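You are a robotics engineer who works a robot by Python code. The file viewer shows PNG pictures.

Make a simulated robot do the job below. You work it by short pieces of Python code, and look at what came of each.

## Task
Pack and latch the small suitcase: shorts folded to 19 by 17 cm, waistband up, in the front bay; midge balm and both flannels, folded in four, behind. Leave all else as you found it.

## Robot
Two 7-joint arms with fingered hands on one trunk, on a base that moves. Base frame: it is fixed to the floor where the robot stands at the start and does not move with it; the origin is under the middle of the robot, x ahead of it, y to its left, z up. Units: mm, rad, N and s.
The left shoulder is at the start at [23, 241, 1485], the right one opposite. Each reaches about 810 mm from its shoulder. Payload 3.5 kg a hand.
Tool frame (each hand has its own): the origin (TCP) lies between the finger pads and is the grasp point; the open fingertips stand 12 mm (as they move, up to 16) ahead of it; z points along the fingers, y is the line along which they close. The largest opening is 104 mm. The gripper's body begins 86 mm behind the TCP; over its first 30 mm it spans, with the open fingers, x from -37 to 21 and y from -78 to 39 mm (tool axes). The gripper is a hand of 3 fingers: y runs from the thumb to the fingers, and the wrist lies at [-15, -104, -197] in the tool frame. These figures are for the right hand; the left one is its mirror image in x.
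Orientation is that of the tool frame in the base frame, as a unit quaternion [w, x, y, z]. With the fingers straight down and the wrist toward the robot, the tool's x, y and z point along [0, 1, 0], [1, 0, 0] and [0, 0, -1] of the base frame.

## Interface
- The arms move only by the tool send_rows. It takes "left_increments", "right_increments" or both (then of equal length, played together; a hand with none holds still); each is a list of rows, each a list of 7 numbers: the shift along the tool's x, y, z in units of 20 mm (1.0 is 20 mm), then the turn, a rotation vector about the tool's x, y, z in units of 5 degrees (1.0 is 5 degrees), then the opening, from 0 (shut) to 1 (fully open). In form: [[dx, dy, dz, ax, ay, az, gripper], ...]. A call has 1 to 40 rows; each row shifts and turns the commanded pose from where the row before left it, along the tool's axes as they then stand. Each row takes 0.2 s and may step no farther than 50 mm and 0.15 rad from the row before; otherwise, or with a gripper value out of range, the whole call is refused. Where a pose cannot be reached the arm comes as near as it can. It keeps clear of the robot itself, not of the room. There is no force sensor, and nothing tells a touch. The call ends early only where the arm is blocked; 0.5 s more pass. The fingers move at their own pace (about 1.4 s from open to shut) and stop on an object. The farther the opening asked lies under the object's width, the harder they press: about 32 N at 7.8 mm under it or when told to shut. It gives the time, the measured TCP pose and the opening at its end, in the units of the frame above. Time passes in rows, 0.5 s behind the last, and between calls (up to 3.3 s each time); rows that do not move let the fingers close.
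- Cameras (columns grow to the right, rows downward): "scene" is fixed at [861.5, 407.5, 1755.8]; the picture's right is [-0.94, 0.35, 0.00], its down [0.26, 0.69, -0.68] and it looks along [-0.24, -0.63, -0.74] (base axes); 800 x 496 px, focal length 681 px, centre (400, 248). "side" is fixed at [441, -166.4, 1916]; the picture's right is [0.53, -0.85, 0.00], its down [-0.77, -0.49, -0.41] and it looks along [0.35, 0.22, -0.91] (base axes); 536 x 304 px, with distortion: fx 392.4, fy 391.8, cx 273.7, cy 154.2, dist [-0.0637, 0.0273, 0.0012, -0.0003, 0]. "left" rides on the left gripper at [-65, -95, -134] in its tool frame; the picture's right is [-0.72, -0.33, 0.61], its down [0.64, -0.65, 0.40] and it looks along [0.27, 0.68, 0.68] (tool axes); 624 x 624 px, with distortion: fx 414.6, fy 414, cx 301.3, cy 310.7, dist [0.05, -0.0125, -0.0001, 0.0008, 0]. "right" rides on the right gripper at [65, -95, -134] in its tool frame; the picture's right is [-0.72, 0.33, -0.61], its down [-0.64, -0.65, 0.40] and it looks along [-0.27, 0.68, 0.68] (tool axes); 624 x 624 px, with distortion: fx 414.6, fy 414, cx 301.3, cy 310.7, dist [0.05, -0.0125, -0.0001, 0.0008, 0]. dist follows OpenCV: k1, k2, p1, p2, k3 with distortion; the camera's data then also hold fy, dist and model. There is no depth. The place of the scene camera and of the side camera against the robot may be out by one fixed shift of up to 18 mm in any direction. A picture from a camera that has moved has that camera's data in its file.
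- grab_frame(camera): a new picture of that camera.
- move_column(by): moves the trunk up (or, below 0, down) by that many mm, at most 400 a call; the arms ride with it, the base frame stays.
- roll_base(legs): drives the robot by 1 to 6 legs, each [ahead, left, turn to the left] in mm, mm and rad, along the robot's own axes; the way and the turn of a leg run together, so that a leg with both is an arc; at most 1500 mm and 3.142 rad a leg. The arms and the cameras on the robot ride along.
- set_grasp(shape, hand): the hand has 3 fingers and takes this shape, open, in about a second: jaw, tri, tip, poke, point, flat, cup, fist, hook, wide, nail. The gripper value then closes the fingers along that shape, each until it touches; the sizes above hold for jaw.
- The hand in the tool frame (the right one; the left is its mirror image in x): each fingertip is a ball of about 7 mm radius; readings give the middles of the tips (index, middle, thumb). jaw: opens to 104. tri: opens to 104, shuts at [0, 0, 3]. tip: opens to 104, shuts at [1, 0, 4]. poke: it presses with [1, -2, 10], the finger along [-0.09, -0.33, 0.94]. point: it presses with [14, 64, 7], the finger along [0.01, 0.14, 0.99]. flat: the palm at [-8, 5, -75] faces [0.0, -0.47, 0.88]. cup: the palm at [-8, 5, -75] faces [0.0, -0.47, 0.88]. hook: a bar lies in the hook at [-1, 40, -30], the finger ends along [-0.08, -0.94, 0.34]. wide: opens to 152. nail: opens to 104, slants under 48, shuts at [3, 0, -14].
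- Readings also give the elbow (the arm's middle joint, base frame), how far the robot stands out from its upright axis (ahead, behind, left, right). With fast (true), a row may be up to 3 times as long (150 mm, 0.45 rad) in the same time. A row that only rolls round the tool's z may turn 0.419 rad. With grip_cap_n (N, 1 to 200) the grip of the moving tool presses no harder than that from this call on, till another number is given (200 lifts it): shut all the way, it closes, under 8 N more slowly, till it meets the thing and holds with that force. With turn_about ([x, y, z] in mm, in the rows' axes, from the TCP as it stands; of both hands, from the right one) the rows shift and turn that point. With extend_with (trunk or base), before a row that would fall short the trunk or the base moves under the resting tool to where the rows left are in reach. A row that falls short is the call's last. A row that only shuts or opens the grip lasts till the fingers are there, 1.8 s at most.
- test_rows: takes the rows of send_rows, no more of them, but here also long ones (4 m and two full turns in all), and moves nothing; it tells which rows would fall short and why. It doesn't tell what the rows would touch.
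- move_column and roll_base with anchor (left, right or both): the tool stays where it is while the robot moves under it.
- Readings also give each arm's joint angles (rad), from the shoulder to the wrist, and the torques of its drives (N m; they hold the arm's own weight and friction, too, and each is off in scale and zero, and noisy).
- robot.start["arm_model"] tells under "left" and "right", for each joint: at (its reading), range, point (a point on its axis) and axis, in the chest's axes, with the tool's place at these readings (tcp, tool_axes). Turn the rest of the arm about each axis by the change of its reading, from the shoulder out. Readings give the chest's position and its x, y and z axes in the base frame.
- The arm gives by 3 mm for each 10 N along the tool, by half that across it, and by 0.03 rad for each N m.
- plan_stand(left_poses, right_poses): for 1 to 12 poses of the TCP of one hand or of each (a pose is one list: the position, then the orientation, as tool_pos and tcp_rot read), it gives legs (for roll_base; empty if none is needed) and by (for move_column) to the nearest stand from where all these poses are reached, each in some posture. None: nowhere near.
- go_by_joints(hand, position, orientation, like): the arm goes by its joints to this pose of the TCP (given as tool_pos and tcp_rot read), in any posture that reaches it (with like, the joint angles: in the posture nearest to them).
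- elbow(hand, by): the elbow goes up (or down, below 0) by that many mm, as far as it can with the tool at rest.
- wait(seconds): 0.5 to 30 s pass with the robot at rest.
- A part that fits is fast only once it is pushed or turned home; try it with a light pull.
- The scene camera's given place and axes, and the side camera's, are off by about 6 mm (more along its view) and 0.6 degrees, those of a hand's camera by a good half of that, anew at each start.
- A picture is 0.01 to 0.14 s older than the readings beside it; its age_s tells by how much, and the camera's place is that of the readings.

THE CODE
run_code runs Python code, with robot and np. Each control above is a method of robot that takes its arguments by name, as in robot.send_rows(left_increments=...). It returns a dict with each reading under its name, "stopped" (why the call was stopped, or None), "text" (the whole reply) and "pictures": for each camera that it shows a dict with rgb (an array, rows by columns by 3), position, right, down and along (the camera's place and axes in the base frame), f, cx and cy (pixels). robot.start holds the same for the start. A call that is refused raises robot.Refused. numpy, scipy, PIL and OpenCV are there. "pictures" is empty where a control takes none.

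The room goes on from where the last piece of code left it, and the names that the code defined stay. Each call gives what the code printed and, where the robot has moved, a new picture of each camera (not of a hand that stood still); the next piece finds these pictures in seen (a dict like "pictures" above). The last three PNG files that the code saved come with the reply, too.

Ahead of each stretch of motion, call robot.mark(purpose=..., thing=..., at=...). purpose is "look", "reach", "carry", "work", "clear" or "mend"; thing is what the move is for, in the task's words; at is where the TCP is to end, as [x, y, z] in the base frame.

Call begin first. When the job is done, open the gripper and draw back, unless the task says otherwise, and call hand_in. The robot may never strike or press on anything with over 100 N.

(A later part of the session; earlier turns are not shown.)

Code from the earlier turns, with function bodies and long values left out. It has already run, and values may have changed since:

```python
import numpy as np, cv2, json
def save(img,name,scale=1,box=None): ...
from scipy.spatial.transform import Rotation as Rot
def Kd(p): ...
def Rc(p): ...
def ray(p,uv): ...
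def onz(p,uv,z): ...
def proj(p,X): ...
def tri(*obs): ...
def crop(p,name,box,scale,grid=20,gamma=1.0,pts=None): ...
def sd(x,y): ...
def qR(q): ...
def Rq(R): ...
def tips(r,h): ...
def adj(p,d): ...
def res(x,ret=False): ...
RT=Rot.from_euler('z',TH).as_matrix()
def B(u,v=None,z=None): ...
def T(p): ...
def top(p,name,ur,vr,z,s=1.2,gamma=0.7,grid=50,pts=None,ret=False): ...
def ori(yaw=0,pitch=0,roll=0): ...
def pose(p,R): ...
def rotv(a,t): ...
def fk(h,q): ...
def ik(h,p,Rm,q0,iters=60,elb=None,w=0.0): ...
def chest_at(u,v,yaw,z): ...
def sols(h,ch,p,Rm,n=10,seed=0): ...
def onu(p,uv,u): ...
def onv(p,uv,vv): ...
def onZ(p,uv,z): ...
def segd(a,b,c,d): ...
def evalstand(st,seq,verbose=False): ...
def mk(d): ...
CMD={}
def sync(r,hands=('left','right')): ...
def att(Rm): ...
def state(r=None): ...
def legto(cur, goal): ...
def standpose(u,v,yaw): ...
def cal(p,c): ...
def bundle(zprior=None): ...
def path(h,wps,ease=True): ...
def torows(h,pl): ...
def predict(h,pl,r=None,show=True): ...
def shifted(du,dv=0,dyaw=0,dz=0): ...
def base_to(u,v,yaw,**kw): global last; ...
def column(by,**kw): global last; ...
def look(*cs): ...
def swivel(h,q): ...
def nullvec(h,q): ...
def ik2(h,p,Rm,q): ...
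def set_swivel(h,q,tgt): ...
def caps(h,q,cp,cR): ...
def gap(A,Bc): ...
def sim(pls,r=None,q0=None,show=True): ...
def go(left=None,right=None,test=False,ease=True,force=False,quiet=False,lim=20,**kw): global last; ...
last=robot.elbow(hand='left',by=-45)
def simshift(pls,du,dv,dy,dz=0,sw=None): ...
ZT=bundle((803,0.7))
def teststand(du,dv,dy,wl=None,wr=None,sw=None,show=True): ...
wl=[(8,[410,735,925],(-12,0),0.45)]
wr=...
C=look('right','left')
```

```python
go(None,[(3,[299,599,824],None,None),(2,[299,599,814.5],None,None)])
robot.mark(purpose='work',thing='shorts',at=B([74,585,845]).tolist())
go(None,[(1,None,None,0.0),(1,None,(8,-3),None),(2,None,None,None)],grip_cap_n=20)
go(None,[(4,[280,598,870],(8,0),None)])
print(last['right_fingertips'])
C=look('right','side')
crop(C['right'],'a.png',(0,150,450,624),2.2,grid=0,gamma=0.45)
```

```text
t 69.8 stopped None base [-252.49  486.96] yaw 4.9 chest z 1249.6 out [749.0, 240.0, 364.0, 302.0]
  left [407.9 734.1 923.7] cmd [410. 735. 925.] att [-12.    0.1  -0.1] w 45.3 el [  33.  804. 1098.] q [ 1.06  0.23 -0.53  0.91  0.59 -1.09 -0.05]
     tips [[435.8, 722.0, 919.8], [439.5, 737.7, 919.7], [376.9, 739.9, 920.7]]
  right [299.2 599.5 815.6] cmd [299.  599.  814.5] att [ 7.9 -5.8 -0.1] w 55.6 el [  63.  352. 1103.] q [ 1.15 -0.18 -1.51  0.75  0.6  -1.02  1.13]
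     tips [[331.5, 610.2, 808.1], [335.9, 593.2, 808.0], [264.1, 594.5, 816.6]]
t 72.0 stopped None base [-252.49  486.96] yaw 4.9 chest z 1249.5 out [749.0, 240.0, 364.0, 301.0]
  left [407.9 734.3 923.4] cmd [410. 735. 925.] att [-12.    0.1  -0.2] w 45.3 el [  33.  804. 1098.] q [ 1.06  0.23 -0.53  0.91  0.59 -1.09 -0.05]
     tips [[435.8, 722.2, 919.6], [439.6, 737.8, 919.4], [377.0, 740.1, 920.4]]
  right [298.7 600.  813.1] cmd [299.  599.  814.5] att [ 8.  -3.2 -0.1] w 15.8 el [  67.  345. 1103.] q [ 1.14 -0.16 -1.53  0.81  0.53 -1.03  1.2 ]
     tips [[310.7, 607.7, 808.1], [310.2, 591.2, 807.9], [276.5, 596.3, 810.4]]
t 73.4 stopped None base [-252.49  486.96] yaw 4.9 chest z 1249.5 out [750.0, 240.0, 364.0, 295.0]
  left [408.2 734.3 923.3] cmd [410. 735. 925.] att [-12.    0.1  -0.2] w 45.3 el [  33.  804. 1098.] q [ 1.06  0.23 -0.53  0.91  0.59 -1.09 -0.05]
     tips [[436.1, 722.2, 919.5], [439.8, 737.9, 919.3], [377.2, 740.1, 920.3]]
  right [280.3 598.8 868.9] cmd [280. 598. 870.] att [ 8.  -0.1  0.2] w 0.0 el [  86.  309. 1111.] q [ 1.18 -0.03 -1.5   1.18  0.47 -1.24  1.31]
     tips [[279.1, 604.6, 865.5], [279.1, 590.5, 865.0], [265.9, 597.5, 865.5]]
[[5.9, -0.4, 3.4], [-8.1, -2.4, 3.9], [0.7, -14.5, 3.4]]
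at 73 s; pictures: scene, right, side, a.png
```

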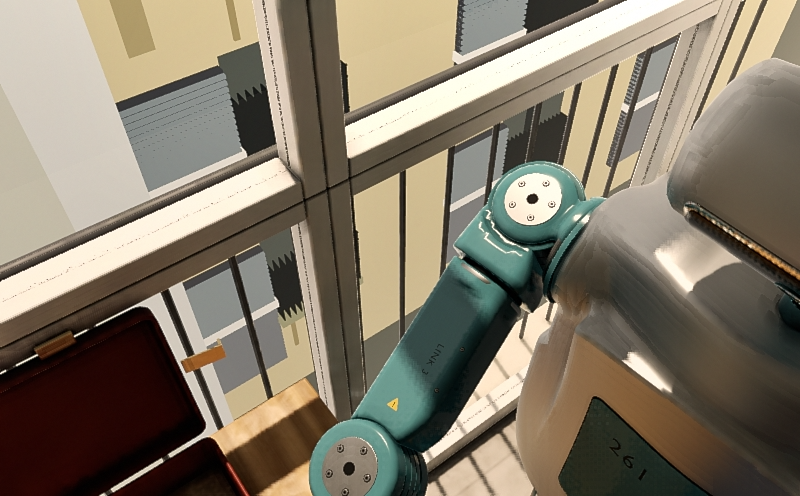

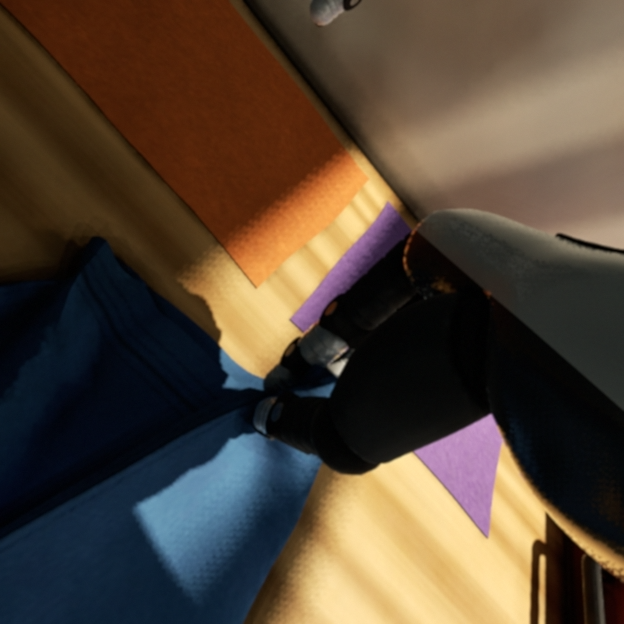

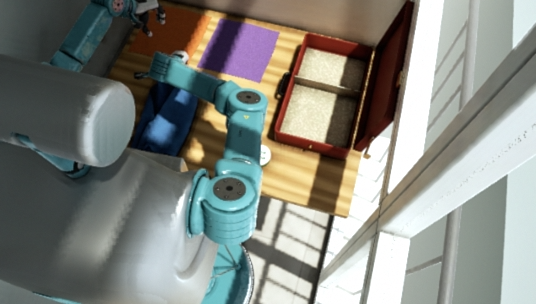

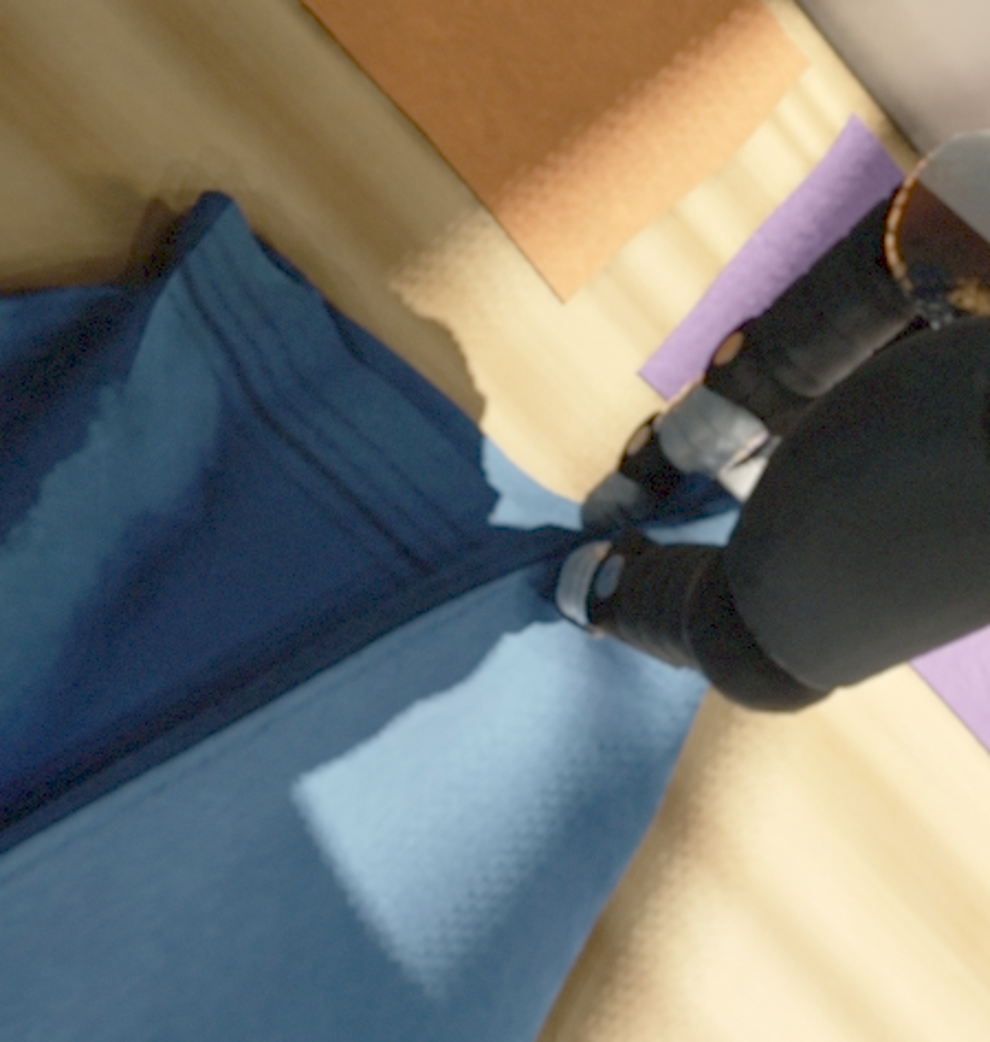

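```python
go(None,[(3,[235,596,910],(8,0),None),(3,[180,594,922],(10,2),None),(3,[120,590,898],(13,7),None)])
print(last['right_fingertips'])
C=look('right','side')
top(C['side'],'b.png',(-20,360),(480,760),ZT+10,s=2.3,gamma=0.55,grid=20)
crop(C['right'],'a.png',(0,150,450,624),2.2,grid=0,gamma=0.45)
```

```text
t 75.7 stopped None base [-252.49  486.96] yaw 4.9 chest z 1250.0 out [750.0, 240.0, 364.0, 302.0]
  left [408.2 734.2 923.3] cmd [410. 735. 925.] att [-12.    0.1  -0.2] w 45.3 el [  31.  803. 1099.] q [ 1.06  0.23 -0.53  0.9   0.59 -1.09 -0.05]
     tips [[436.1, 722.1, 919.5], [439.9, 737.7, 919.3], [377.3, 740.0, 920.3]]
  right [119.3 589.8 896.4] cmd [120. 590. 898.] att [12.7  6.7  0.1] w 0.0 el [  70.  276. 1084.] q [ 1.11  0.07 -1.69  1.89  0.23 -1.68  1.64]
     tips [[118.3, 595.2, 893.2], [119.2, 581.5, 892.2], [106.7, 588.5, 891.4]]
[[5.5, -0.2, 3.2], [-8.1, -2.4, 3.9], [1.5, -13.1, 3.5]]
at 76 s; pictures: scene, right, side, b.png, a.png
```

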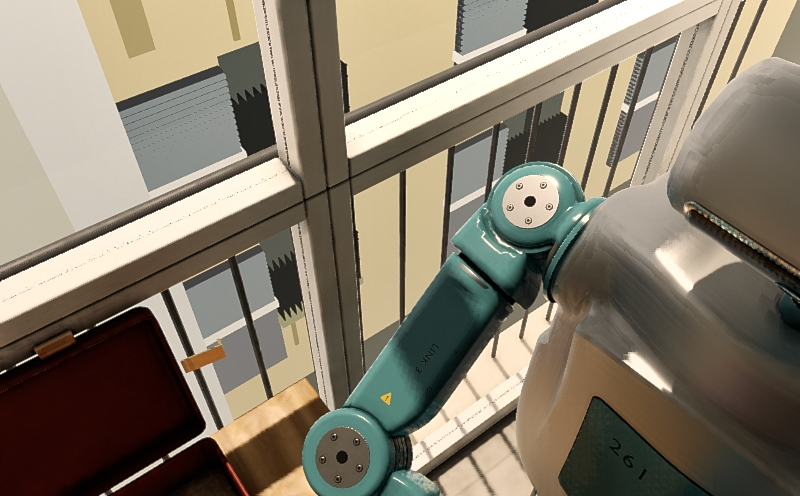

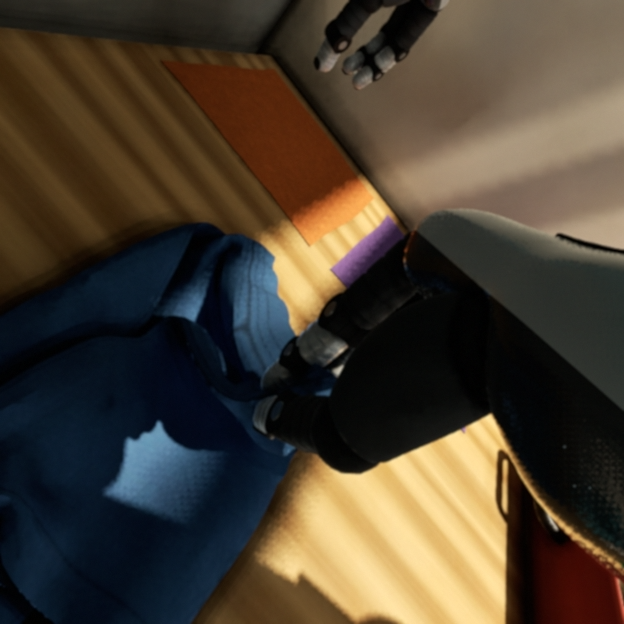

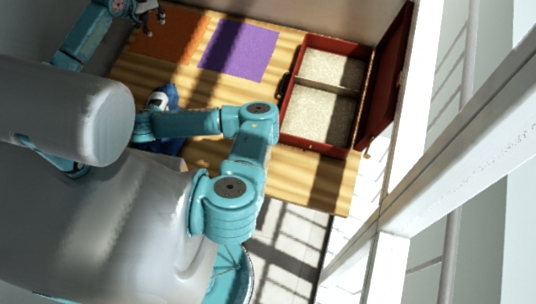

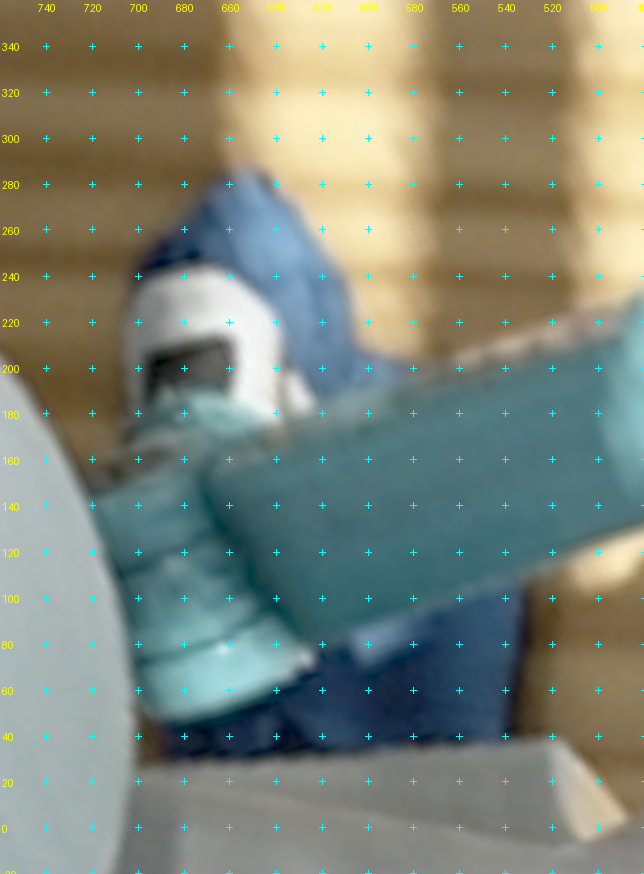

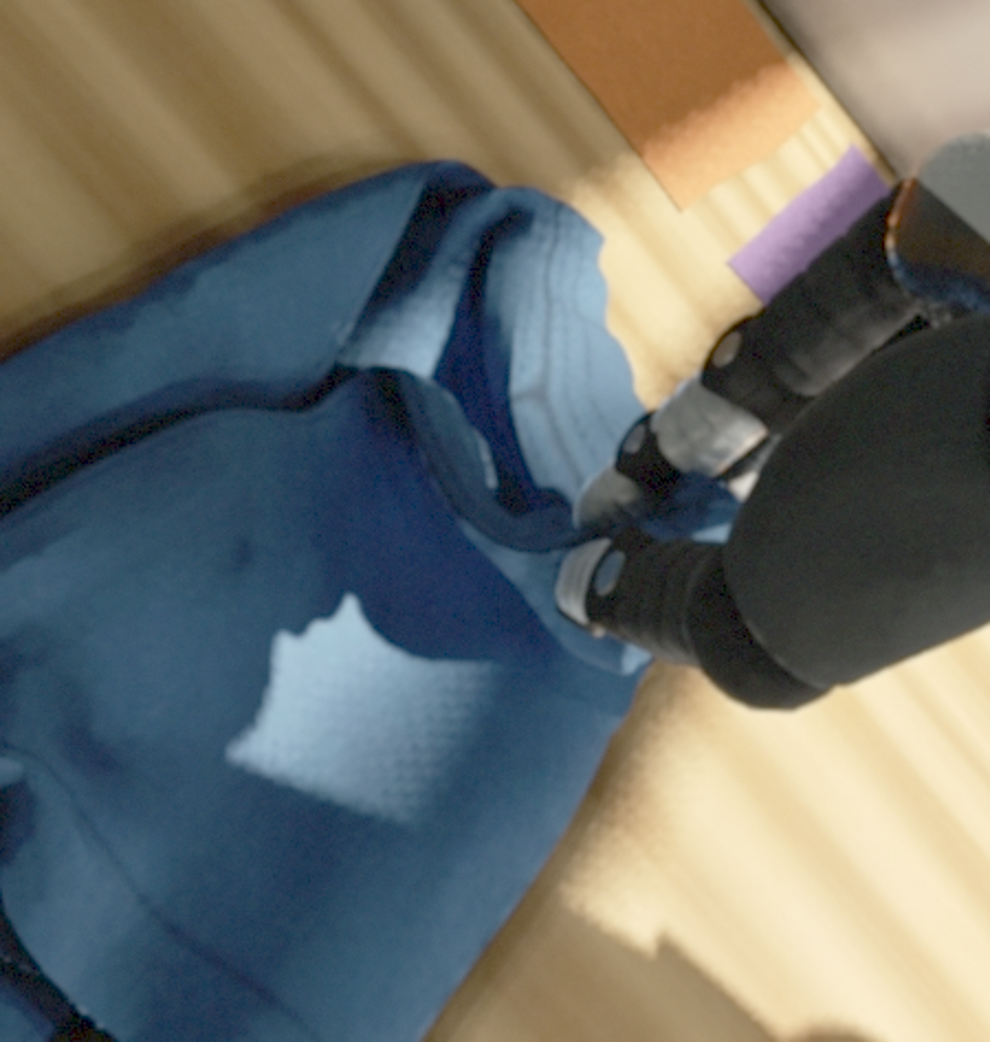

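```python
robot.mark(purpose='mend',thing='shorts',at=B([302,601,826]).tolist())
go(None,[(3,[180,594,920],(10,2),None),(3,[245,597,905],(8,0),None),(3,[290,600,868],(8,-4),None),(3,[308,602,828],(8,-8),None)])
C=look('right','side')
top(C['side'],'b.png',(-20,360),(480,760),ZT+10,s=2.3,gamma=0.55,grid=20)
top(C['right'],'c.png',(160,380),(500,740),ZT+10,s=3.5,gamma=0.45,grid=20)
```

```text
t 78.7 stopped None base [-252.49  486.96] yaw 4.9 chest z 1249.8 out [750.0, 240.0, 364.0, 304.0]
  left [408.2 734.2 923.3] cmd [410. 735. 925.] att [-12.    0.1  -0.2] w 45.3 el [  31.  803. 1099.] q [ 1.06  0.23 -0.53  0.9   0.59 -1.09 -0.05]
     tips [[436.1, 722.1, 919.5], [439.9, 737.7, 919.3], [377.3, 740.0, 920.3]]
  right [308.1 601.8 827.9] cmd [308. 602. 828.] att [ 8.2 -7.8  0. ] w 0.0 el [  67.  366. 1117.] q [ 1.18 -0.24 -1.45  0.63  0.65 -1.02  1.01]
     tips [[306.7, 607.1, 824.8], [306.3, 593.7, 825.4], [294.6, 601.3, 826.2]]
at 79 s; pictures: scene, right, side, b.png, c.png
```

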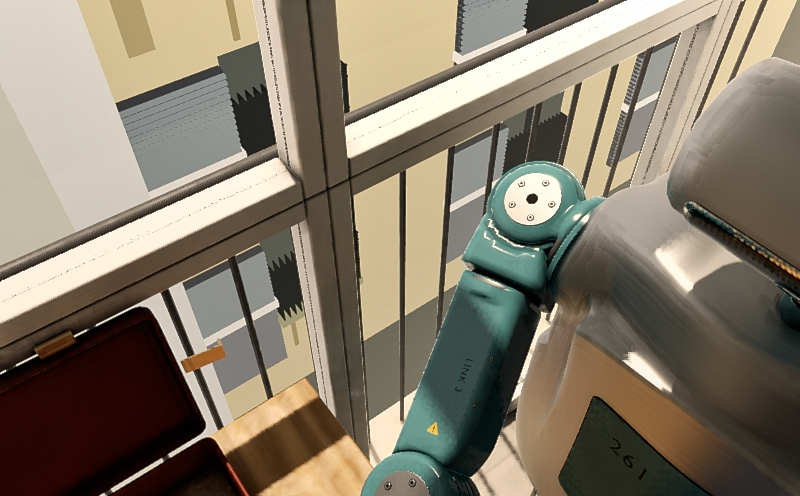

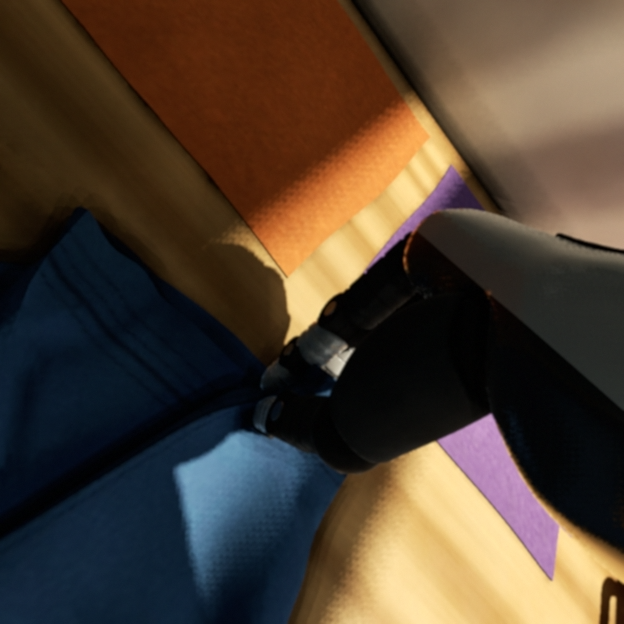

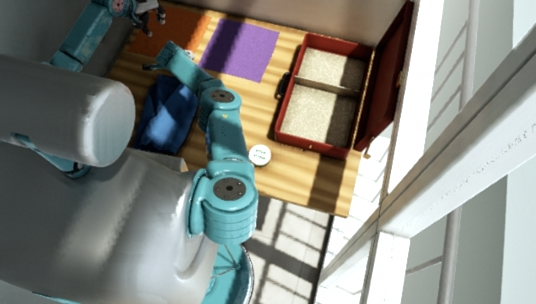

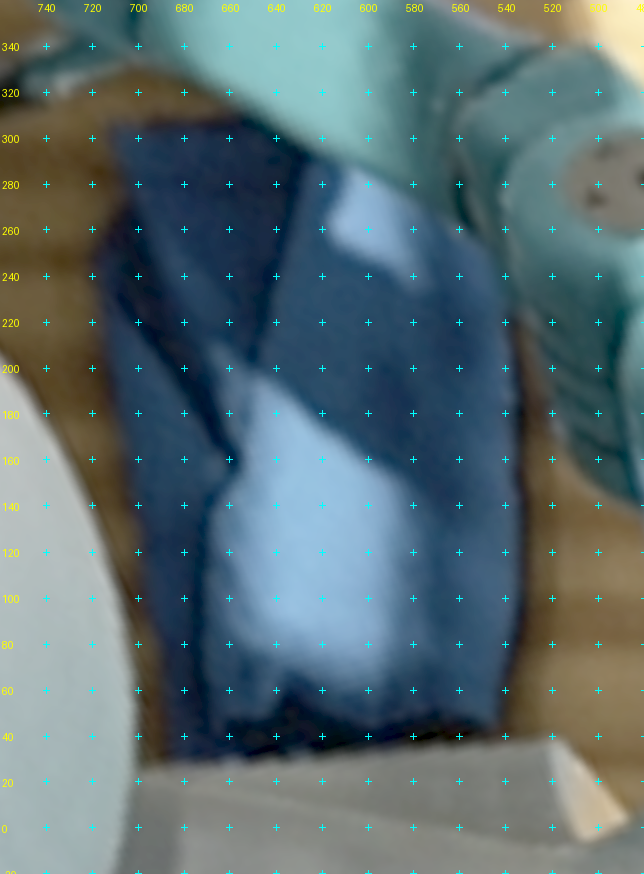

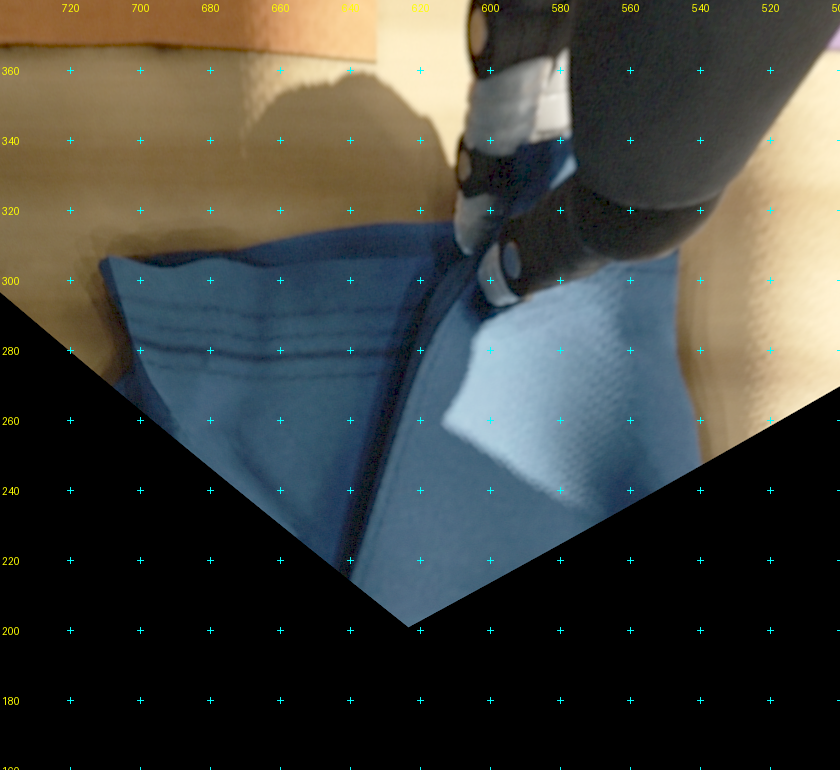

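```python
go(None,[(2,[306,603,824],None,None),(2,[306,603,824],None,0.25),(1,None,None,None),(2,[310,603,838],None,None),(6,[305,615,880],(45,0),0.5)])
def oriv(yaw,pitch,rho):
    # extra turn about the table's v axis: rho>0 points the fingers away from the robot
    return RT@Rot.from_euler('y',-rho,degrees=True).as_matrix()@RT.T@ori(yaw,pitch)
print(RT.T@oriv(-60,0,30)[:,2])
wl=[(6,[287,697,850],(-60,0),0.45),(2,[287,697,812],None,None),(3,[285,694,880],None,None),(3,[255,690,930],oriv(-60,0,8),None),(3,[190,686,905],oriv(-60,0,20),None),(3,[140,682,842],oriv(-60,0,33),None),(2,[110,680,850],oriv(-60,0,30),None)]
wr=[(6,[306,558,850],(64,5),0.5),(2,[306,558,816],None,None),(3,[302,558,880],None,None),(3,[270,554,930],oriv(64,0,8),None),(3,[195,549,905],oriv(64,0,20),None),(3,[140,545,842],oriv(64,0,33),None),(2,[110,543,850],oriv(64,0,30),None)]
for a in [(12,-62,3),(5,-80,5),(10,-100,6)]:
    teststand(*a,wl,wr,sw={'left':18})
```

```text
Traceback (most recent call last):
  File "code64", line 2, in <module>
    go(None,[(2,[306,603,824],None,None),(2,[306,603,824],None,0.25),(1,None,None,None),(2,[310,603,838],None,None),(6,[305,615,880],(45,0),0.5)])
    ~~^^^^^^^^^^^^^^^^^^^^^^^^^^^^^^^^^^^^^^^^^^^^^^^^^^^^^^^^^^^^^^^^^^^^^^^^^^^^^^^^^^^^^^^^^^^^^^^^^^^^^^^^^^^^^^^^^^^^^^^^^^^^^^^^^^^^^^^^^^^^
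  File "code34", line 51, in go
    args={h+'_increments':torows(h,pl) for h,pl in pls.items()}
                          ~~~~~~^^^^^^
  File "code16", line 25, in torows
    assert np.linalg.norm(d)<49.9 and np.linalg.norm(a)<0.1495,(h,len(rows),np.linalg.norm(d),np.linalg.norm(a))
           ^^^^^^^^^^^^^^^^^^^^^^^^^^^^^^^^^^^^^^^^^^^^^^^^^^^
AssertionError: ('right', 7, np.float64(8.030169663745063), np.float64(0.17393564558357158))
at 79 s; pictures: none, as the robot has not moved
```

```python
def subdivide(pls):
    n=len(next(iter(pls.values()))); out={h:[] for h in pls}; prev={h:CMD[h] for h in pls}
    for i in range(n):
        k=1
        for h in pls:
            p,Rm,g=prev[h];pn,Rn,gn=pls[h][i]
            k=max(k,int(np.ceil(np.linalg.norm(pn-p)/49.5)),int(np.ceil(np.linalg.norm(Rot.from_matrix(Rm.T@Rn).as_rotvec())/0.149)))
        for h in pls:
            p,Rm,g=prev[h];pn,Rn,gn=pls[h][i];rv=Rot.from_matrix(Rm.T@Rn).as_rotvec()
            for j in range(1,k+1): out[h].append((p+(pn-p)*j/k,Rm@Rot.from_rotvec(rv*j/k).as_matrix(),g+(gn-g)*j/k))
            prev[h]=pls[h][i]
    return out
def go(left=None,right=None,test=False,ease=True,force=False,quiet=False,lim=20,**kw):
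    global last
    pls={h:(path(h,w,ease) if not isinstance(w,dict) else w['pl']) for h,w in (('left',left),('right',right)) if w is not None}
    n=max(len(p) for p in pls.values())
    for h in pls: pls[h]=pls[h]+[pls[h][-1]]*(n-len(pls[h]))
    pls=subdivide(pls)
    if len(next(iter(pls.values())))>n: print('rows split',n,len(next(iter(pls.values()))))
    args={h+'_increments':torows(h,pl) for h,pl in pls.items()}
    t=robot.test_rows(**args); ok=t['text'].startswith('every row is in reach')
    s=sim(pls,show=False); safe=min(s['wall'],s['win'])>=lim and s['gap']>=5
    if test or not ok or not safe:
        print(t['text'].split('\nleft fingertips')[0].split('\nright fingertips')[0]); sim(pls)
    if test: return False
    if not ((ok and safe) or force): raise RuntimeError('NOT SENT')
    last=robot.send_rows(**args,**kw)
    for h in pls: CMD[h]=list(pls[h][-1])
    if not quiet or last['stopped']: state()
    if last['stopped']: sync(last,list(pls)); raise RuntimeError('STOPPED '+str(last['stopped']))
    return True
go(None,[(2,[306,603,824],None,None),(2,[306,603,824],None,0.25),(1,None,None,None),(2,[310,603,838],None,None),(7,[305,615,880],(45,0),0.5)])
def oriv(yaw,pitch,rho):
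    # extra turn about the table's v axis: rho>0 points the fingers away from the robot
    return RT@Rot.from_euler('y',-rho,degrees=True).as_matrix()@RT.T@ori(yaw,pitch)
print(RT.T@oriv(-60,0,30)[:,2])
wl=[(6,[287,697,850],(-60,0),0.45),(2,[287,697,812],None,None),(3,[285,694,880],None,None),(3,[255,690,930],oriv(-60,0,8),None),(3,[190,686,905],oriv(-60,0,20),None),(3,[140,682,842],oriv(-60,0,33),None),(2,[110,680,850],oriv(-60,0,30),None)]
wr=[(6,[306,558,850],(64,5),0.5),(2,[306,558,816],None,None),(3,[302,558,880],None,None),(3,[270,554,930],oriv(64,0,8),None),(3,[195,549,905],oriv(64,0,20),None),(3,[140,545,842],oriv(64,0,33),None),(2,[110,543,850],oriv(64,0,30),None)]
for a in [(12,-62,3),(5,-80,5),(10,-100,6)]:
    teststand(*a,wl,wr,sw={'left':18})
```

```text
rows split 14 15
t 83.1 stopped None base [-252.49  486.96] yaw 4.9 chest z 1250.1 out [750.0, 240.0, 364.0, 294.0]
  left [408.2 734.3 923.2] cmd [410. 735. 925.] att [-12.    0.1  -0.2] w 45.3 el [  31.  804. 1101.] q [ 1.06  0.23 -0.53  0.9   0.59 -1.09 -0.05]
     tips [[436.1, 722.2, 919.4], [439.8, 737.9, 919.2], [377.2, 740.1, 920.2]]
  right [306.3 615.7 878.8] cmd [305. 615. 880.] att [44.8  0.1  0.1] w 49.9 el [  87.  298. 1126.] q [ 1.23  0.   -1.45  1.    0.89 -0.83  0.41]
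     tips [[325.5, 643.8, 874.6], [338.1, 632.1, 874.7], [283.1, 590.4, 876.1]]
[ 0.5  -0.   -0.87]
12 -62 3 0
 sim {'wall': 27.0, 'win': 133.0, 'back': 184.0, 'gap': 53.0, 'mg': 0.3, 'low': 871.0}
    left end el [-301.  795.  985.] wr [ -23.  778. 1001.] [-0.24  0.47 -0.    2.11  1.06 -0.9  -1.28] swivel 36.0
    right end el [  59.  175. 1036.] wr [ -17.  443. 1005.] [ 0.9   0.24 -1.76  1.93 -0.21 -1.25  0.82] swivel 68.0
   TEST: every row is in reach
5 -80 5 0
 sim {'wall': 45.0, 'win': 133.0, 'back': 184.0, 'gap': 53.0, 'mg': 0.26, 'low': 871.0}
    left end el [-302.  776.  980.] wr [ -23.  778. 1001.] [-0.17  0.46  0.    2.05  1.11 -0.95 -1.34] swivel 35.0
    right end el [  64.  177. 1039.] wr [ -17.  443. 1005.] [ 0.91  0.22 -1.75  1.89 -0.19 -1.26  0.84] swivel 68.0
   TEST: every row is in reach
10 -100 6 0
 sim {'wall': 50.0, 'win': 130.0, 'back': 184.0, 'gap': 53.0, 'mg': 0.21, 'low': 871.0}
    left end el [-301.  757.  981.] wr [ -23.  778. 1001.] [-0.16  0.47  0.05  2.02  1.17 -0.99 -1.4 ] swivel 35.0
    right end el [  74.  180. 1042.] wr [ -17.  443. 1005.] [ 0.93  0.16 -1.77  1.84 -0.18 -1.28  0.87] swivel 69.0
   TEST: every row is in reach
at 83 s; pictures: scene, right, side
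```

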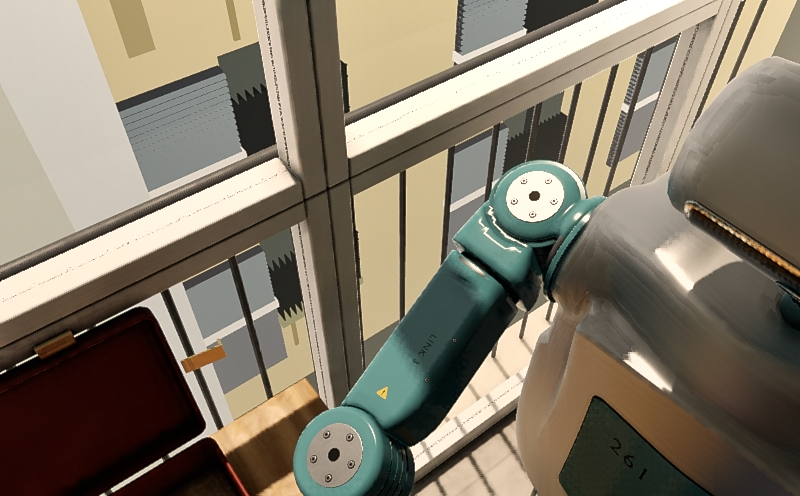

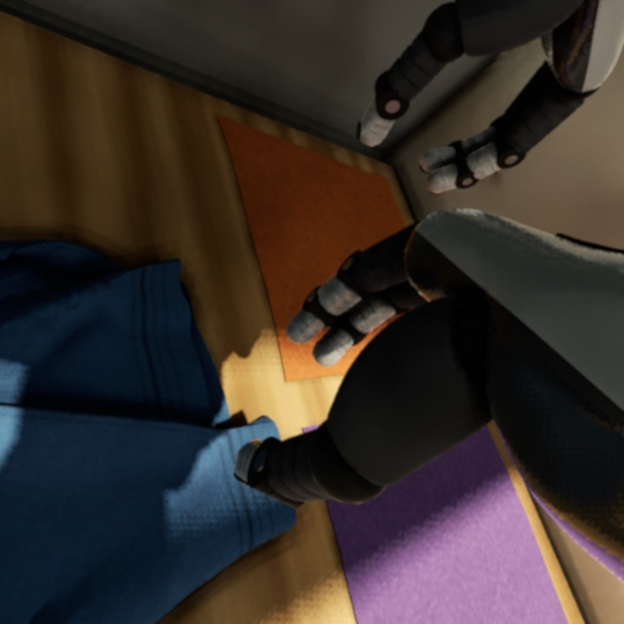

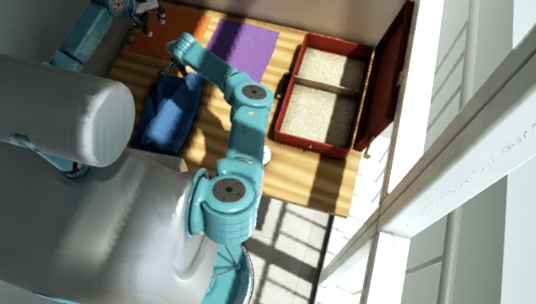

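```python
robot.mark(purpose='reach',thing='shorts',at=B([306,558,816]).tolist())
base_to(-242,385,11)
go(wl,wr,test=True)
C=look('right','left','side')
top(C['right'],'c.png',(120,380),(500,740),ZT+10,s=3.2,gamma=0.45,grid=20)
top(C['side'],'b.png',(-20,360),(480,760),ZT+10,s=2.3,gamma=0.55,grid=20)
```

```text
t 84.8 stopped None base [-245.99  384.29] yaw 11.0 chest z 1251.4 out [750.0, 240.0, 364.0, 294.0]
  left [389.1 703.3 924.4] cmd [389.1 703.3 924.4] att [-5.9 -0.  -0.2] w 45.3 el [   9.  732. 1100.] q [ 1.06  0.23 -0.53  0.9   0.59 -1.09 -0.05]
     tips [[418.1, 694.2, 920.5], [420.1, 710.2, 920.4], [357.6, 705.7, 921.4]]
  right [297.7 574.4 878.9] cmd [297.7 574.4 878.9] att [50.9 -0.   0.1] w 49.9 el [ 121.  237. 1126.] q [ 1.23  0.   -1.45  1.    0.89 -0.83  0.42]
     tips [[313.8, 604.4, 874.6], [327.6, 594.1, 874.8], [277.4, 546.9, 876.3]]
rows split 22 25
every row is in reach
 sim {'wall': 8.0, 'win': 129.0, 'back': 203.0, 'gap': 53.0, 'mg': 0.41, 'low': 871.0}
    left end el [-297.  827. 1028.] wr [ -23.  778. 1001.] [-0.13  0.77 -0.19  2.01  1.26 -0.69 -1.26] swivel 57.0
    right end el [  76.  181. 1042.] wr [ -17.  443. 1005.] [ 0.93  0.15 -1.77  1.84 -0.18 -1.29  0.88] swivel 69.0
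at 85 s; pictures: scene, right, left, side, c.png, b.png
```

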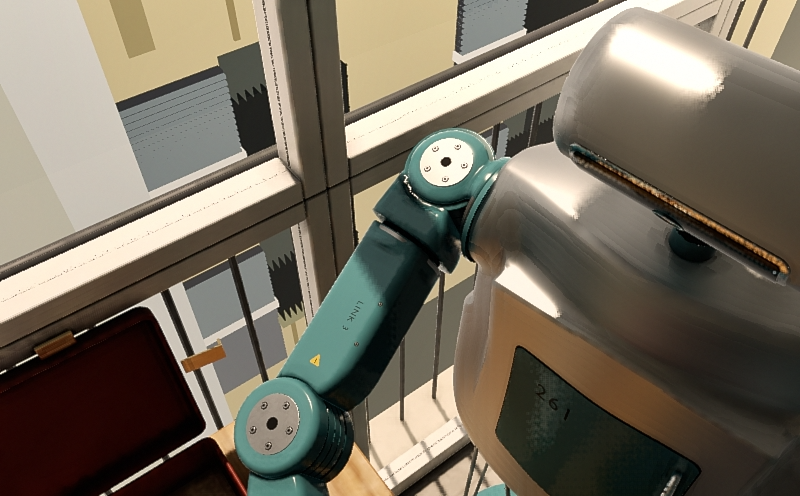

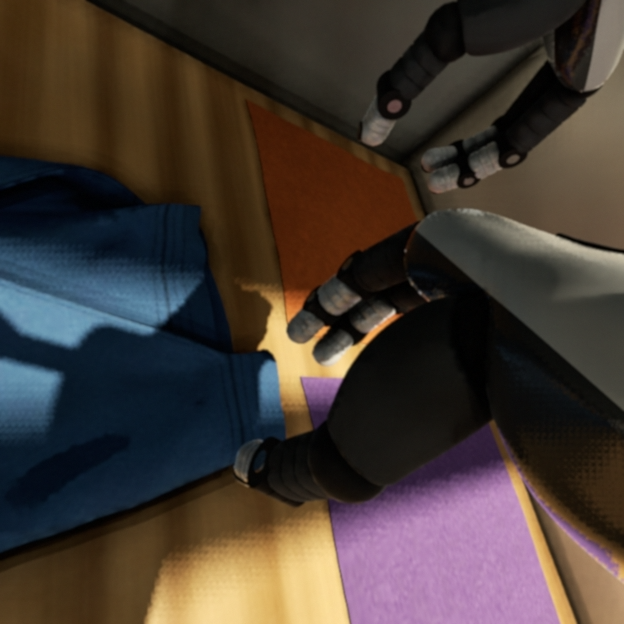

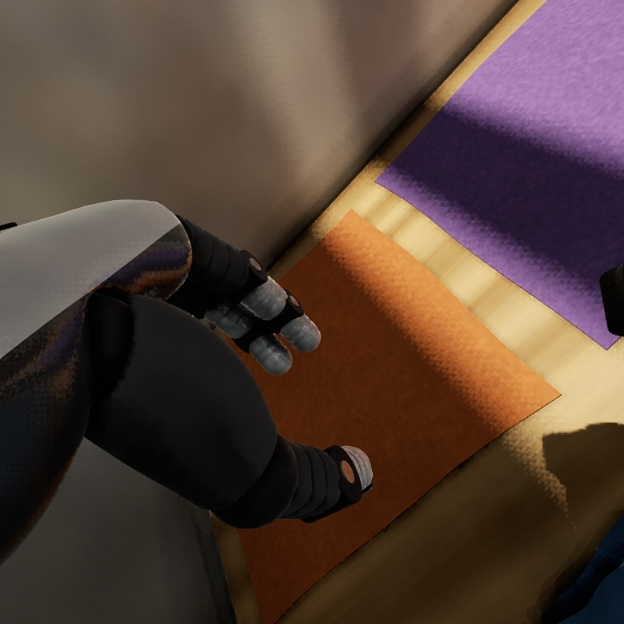

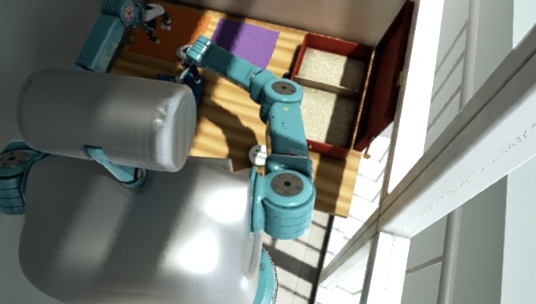

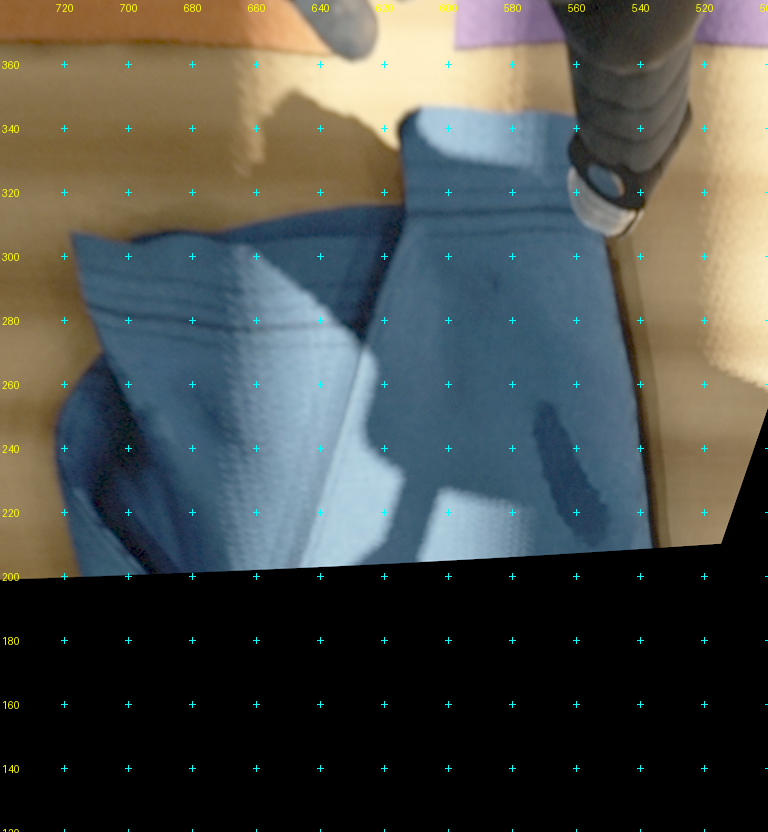

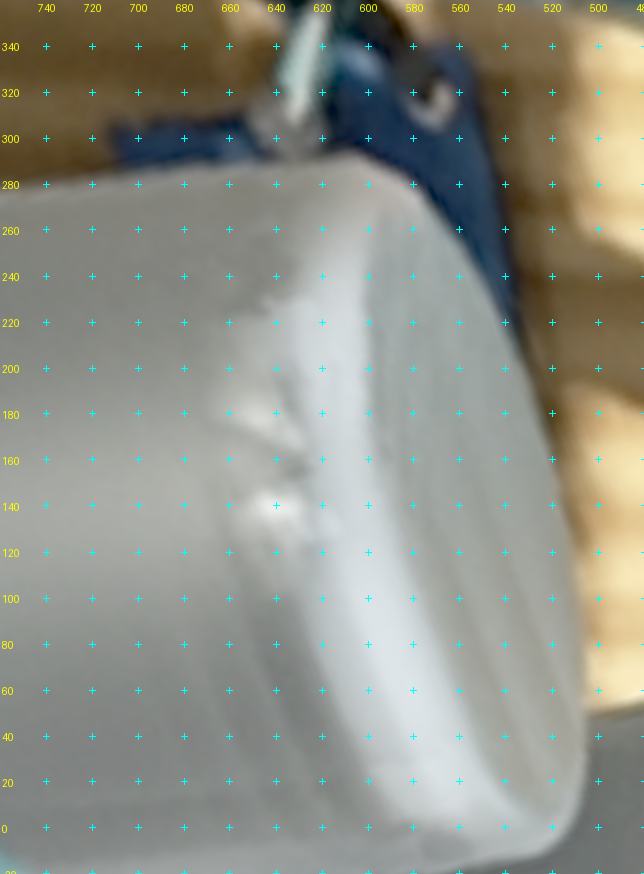

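```python
go([(8,[287,700,850],(-62,0),0.45)],[(8,[302,563,850],(68,6),0.48)])
last=robot.elbow(hand='left',by=-70); sync(last); print(swivel('left',last['left_joint angles']))
wl=[(2,[287,700,812],None,None),(3,[285,697,880],None,None),(3,[255,693,930],oriv(-62,0,8),None),(3,[190,688,905],oriv(-62,0,20),None),(3,[140,684,842],oriv(-62,0,33),None),(2,[110,680,850],oriv(-62,0,30),None)]
wr=[(2,[302,563,816],None,None),(3,[300,563,880],None,None),(3,[270,558,930],oriv(68,0,8),None),(3,[195,552,905],oriv(68,0,20),None),(3,[140,548,842],oriv(68,0,33),None),(2,[110,546,850],oriv(68,0,30),None)]
go(wl,wr,test=True)
C=look('right','left')
top(C['right'],'c.png',(200,380),(500,740),ZT+12,s=3.2,gamma=0.45,grid=20,pts=T(tips(last,'right')))
top(C['left'],'a.png',(200,380),(500,740),ZT+12,s=3.2,gamma=0.45,grid=20,pts=T(tips(last,'left')))
```

```text
rows split 8 12
t 88.0 stopped None base [-245.88  383.94] yaw 11.0 chest z 1251.4 out [622.0, 240.0, 398.0, 301.0]
  left [286.8 701.8 847.6] cmd [287. 700. 850.] att [-61.6   0.3   0. ] w 45.3 el [ -24.  761. 1075.] q [ 0.94  0.34 -0.49  0.83  1.2  -1.31 -1.26]
     tips [[295.8, 672.8, 843.8], [310.1, 680.1, 843.7], [271.2, 729.1, 844.5]]
  right [302.4 560.5 851.4] cmd [302. 563. 850.] att [68.   6.  -0.3] w 50.0 el [ 115.  220. 1107.] q [ 1.16  0.06 -1.41  0.92  1.23 -0.63 -0.21]
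     tips [[308.4, 592.6, 851.1], [325.1, 586.5, 850.0], [290.2, 530.4, 844.5]]
(np.float64(7.45008991392861), np.float64(88.99146161614036))
every row is in reach
 sim {'wall': 44.0, 'win': 130.0, 'back': 290.0, 'gap': 49.0, 'mg': 0.32, 'low': 871.0}
    left end el [-272.  670.  951.] wr [ -20.  779. 1003.] [-0.09  0.13  0.27  2.01  1.03 -1.35 -1.61] swivel 11.0
    right end el [  77.  180. 1043.] wr [ -10.  444. 1008.] [ 0.93  0.16 -1.75  1.84 -0.14 -1.25  0.8 ] swivel 69.0
at 89 s; pictures: scene, right, left, side, c.png, a.png
```

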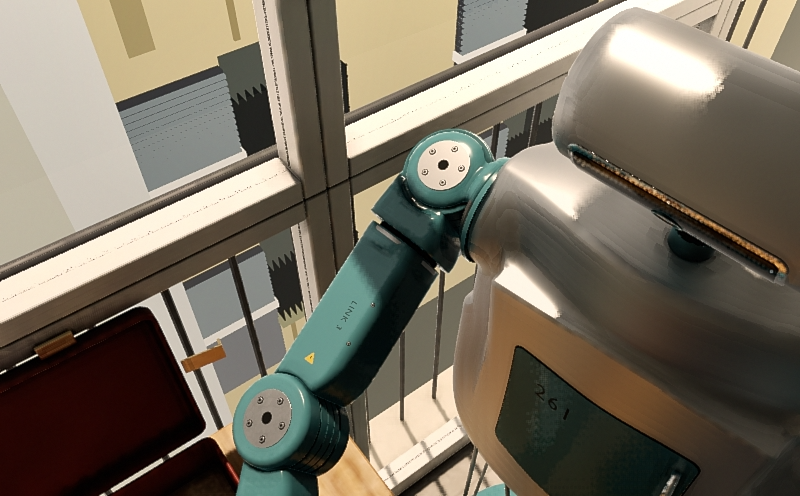

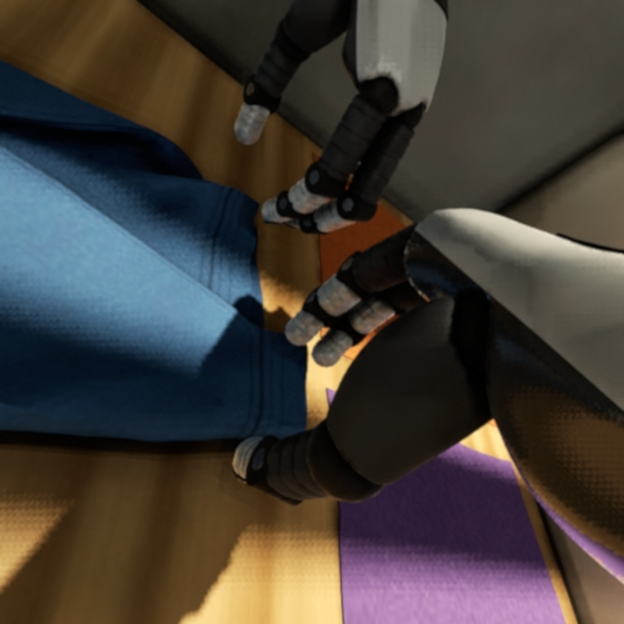

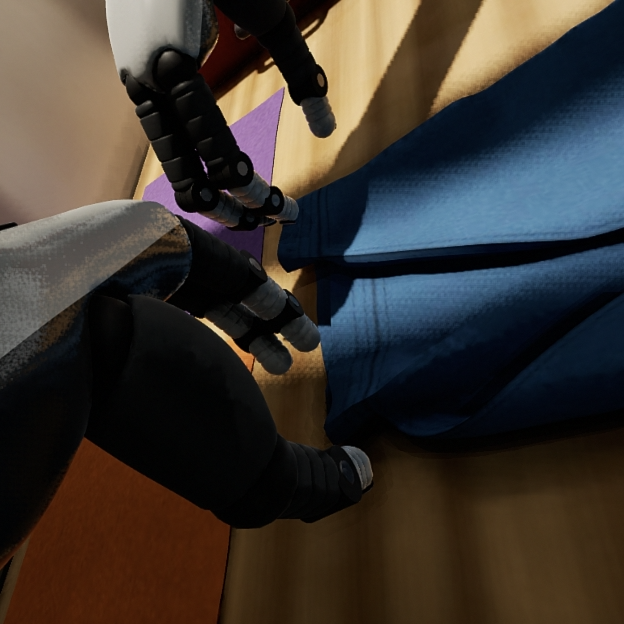

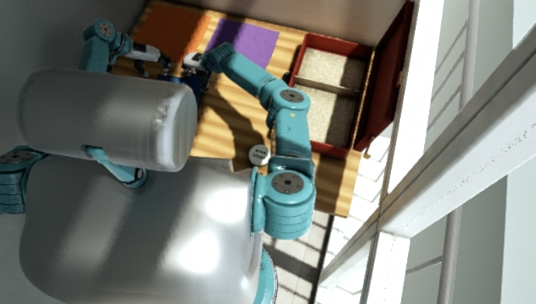

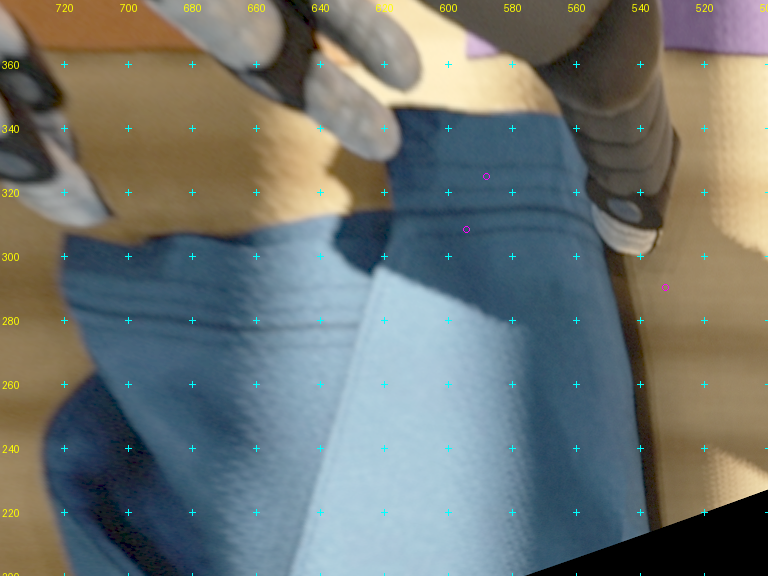

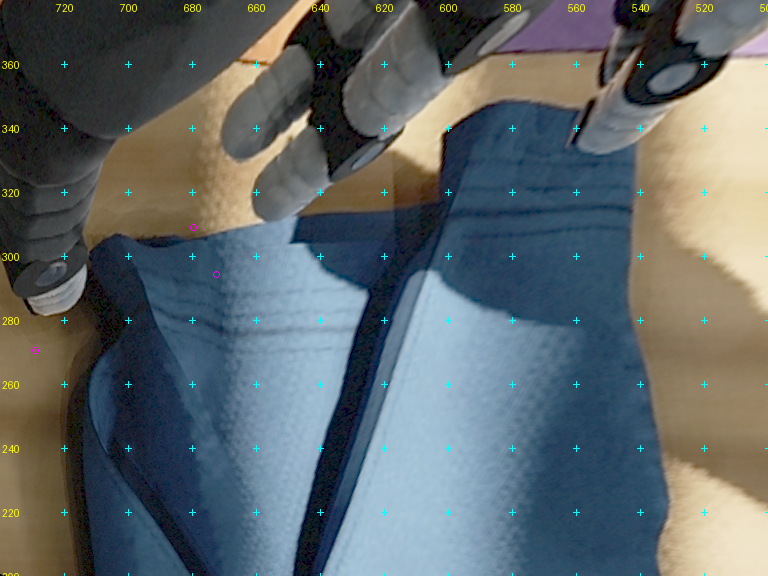

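```python
go([(3,[283,698,822],None,None),(2,[283,698,812],None,None)],[(3,[300,564,826],None,None),(2,[300,564,816.5],None,None)])
robot.mark(purpose='work',thing='shorts',at=B([140,548,842]).tolist())
go([(1,None,None,0.0),(1,None,None,None),(3,None,None,None)],[(1,None,None,0.0),(1,[300,569,815.5],(68,3),None),(3,None,None,None)],grip_cap_n=20)
go([(4,[283,696,868],None,None)],[(4,[298,569,868],(68,0),None)])
print(last['right_fingertips'],last['left_fingertips'])
C=look('right','left')
crop(C['right'],'a.png',(0,50,450,560),2.2,grid=0,gamma=0.45)
crop(C['left'],'b.png',(180,80,624,600),2.2,grid=0,gamma=0.45)
```

```text
t 90.7 stopped None base [-245.98  383.97] yaw 11.0 chest z 1251.0 out [619.0, 240.0, 370.0, 296.0]
  left [284.5 697.2 814.7] cmd [283. 698. 812.] att [-62.2   0.4   0.2] w 45.5 el [ -14.  720. 1059.] q [ 0.9   0.15 -0.03  0.69  0.78 -1.38 -1.46]
     tips [[293.2, 668.0, 811.0], [307.6, 675.2, 811.0], [269.2, 724.7, 811.5]]
  right [299.7 564.1 816.9] cmd [300.  564.  816.5] att [68.   6.  -0.2] w 50.0 el [ 101.  236. 1090.] q [ 1.1  -0.01 -1.39  0.78  1.28 -0.57 -0.34]
     tips [[305.6, 596.2, 816.6], [322.3, 590.2, 815.5], [287.4, 534.1, 810.0]]
t 93.1 stopped None base [-245.98  383.97] yaw 11.0 chest z 1251.0 out [613.0, 240.0, 369.0, 297.0]
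  left [284.5 697.7 814.1] cmd [283. 698. 812.] att [-62.3   0.6   0.3] w 0.1 el [ -14.  720. 1059.] q [ 0.89  0.15 -0.03  0.69  0.78 -1.39 -1.46]
     tips [[285.9, 682.0, 810.9], [296.6, 699.7, 808.8], [280.1, 705.3, 809.9]]
  right [299.8 567.5 817.9] cmd [300.  569.  815.5] att [68.   3.4  0.1] w 0.0 el [  99.  253. 1098.] q [ 1.12 -0.07 -1.38  0.68  1.3  -0.61 -0.38]
     tips [[292.1, 572.3, 814.4], [312.0, 566.4, 814.1], [295.2, 556.8, 813.0]]
t 94.5 stopped None base [-245.88  383.94] yaw 11.0 chest z 1251.7 out [614.0, 240.0, 364.0, 294.0]
  left [285.1 696.6 868.1] cmd [283. 696. 868.] att [-62.2   0.2   0.2] w 0.1 el [ -17.  719. 1054.] q [ 0.87  0.16 -0.04  0.93  0.77 -1.54 -1.31]
     tips [[284.8, 683.8, 863.9], [297.1, 702.4, 864.9], [281.0, 700.7, 865.5]]
  right [298.8 570.2 869.5] cmd [298. 569. 868.] att [67.8  0.2  0.4] w 0.0 el [ 118.  243. 1128.] q [ 1.24 -0.01 -1.43  0.85  1.26 -0.75 -0.17]
     tips [[292.7, 574.8, 865.8], [310.0, 569.0, 864.5], [296.2, 559.9, 865.4]]
[[7.3, 1.9, 3.8], [-10.9, 3.1, 4.9], [-1.6, -10.5, 4.1]] [[-6.2, 11.2, 4.2], [13.3, 0.5, 3.2], [-1.7, -5.5, 2.6]]
at 95 s; pictures: scene, right, left, side, a.png, b.png
```

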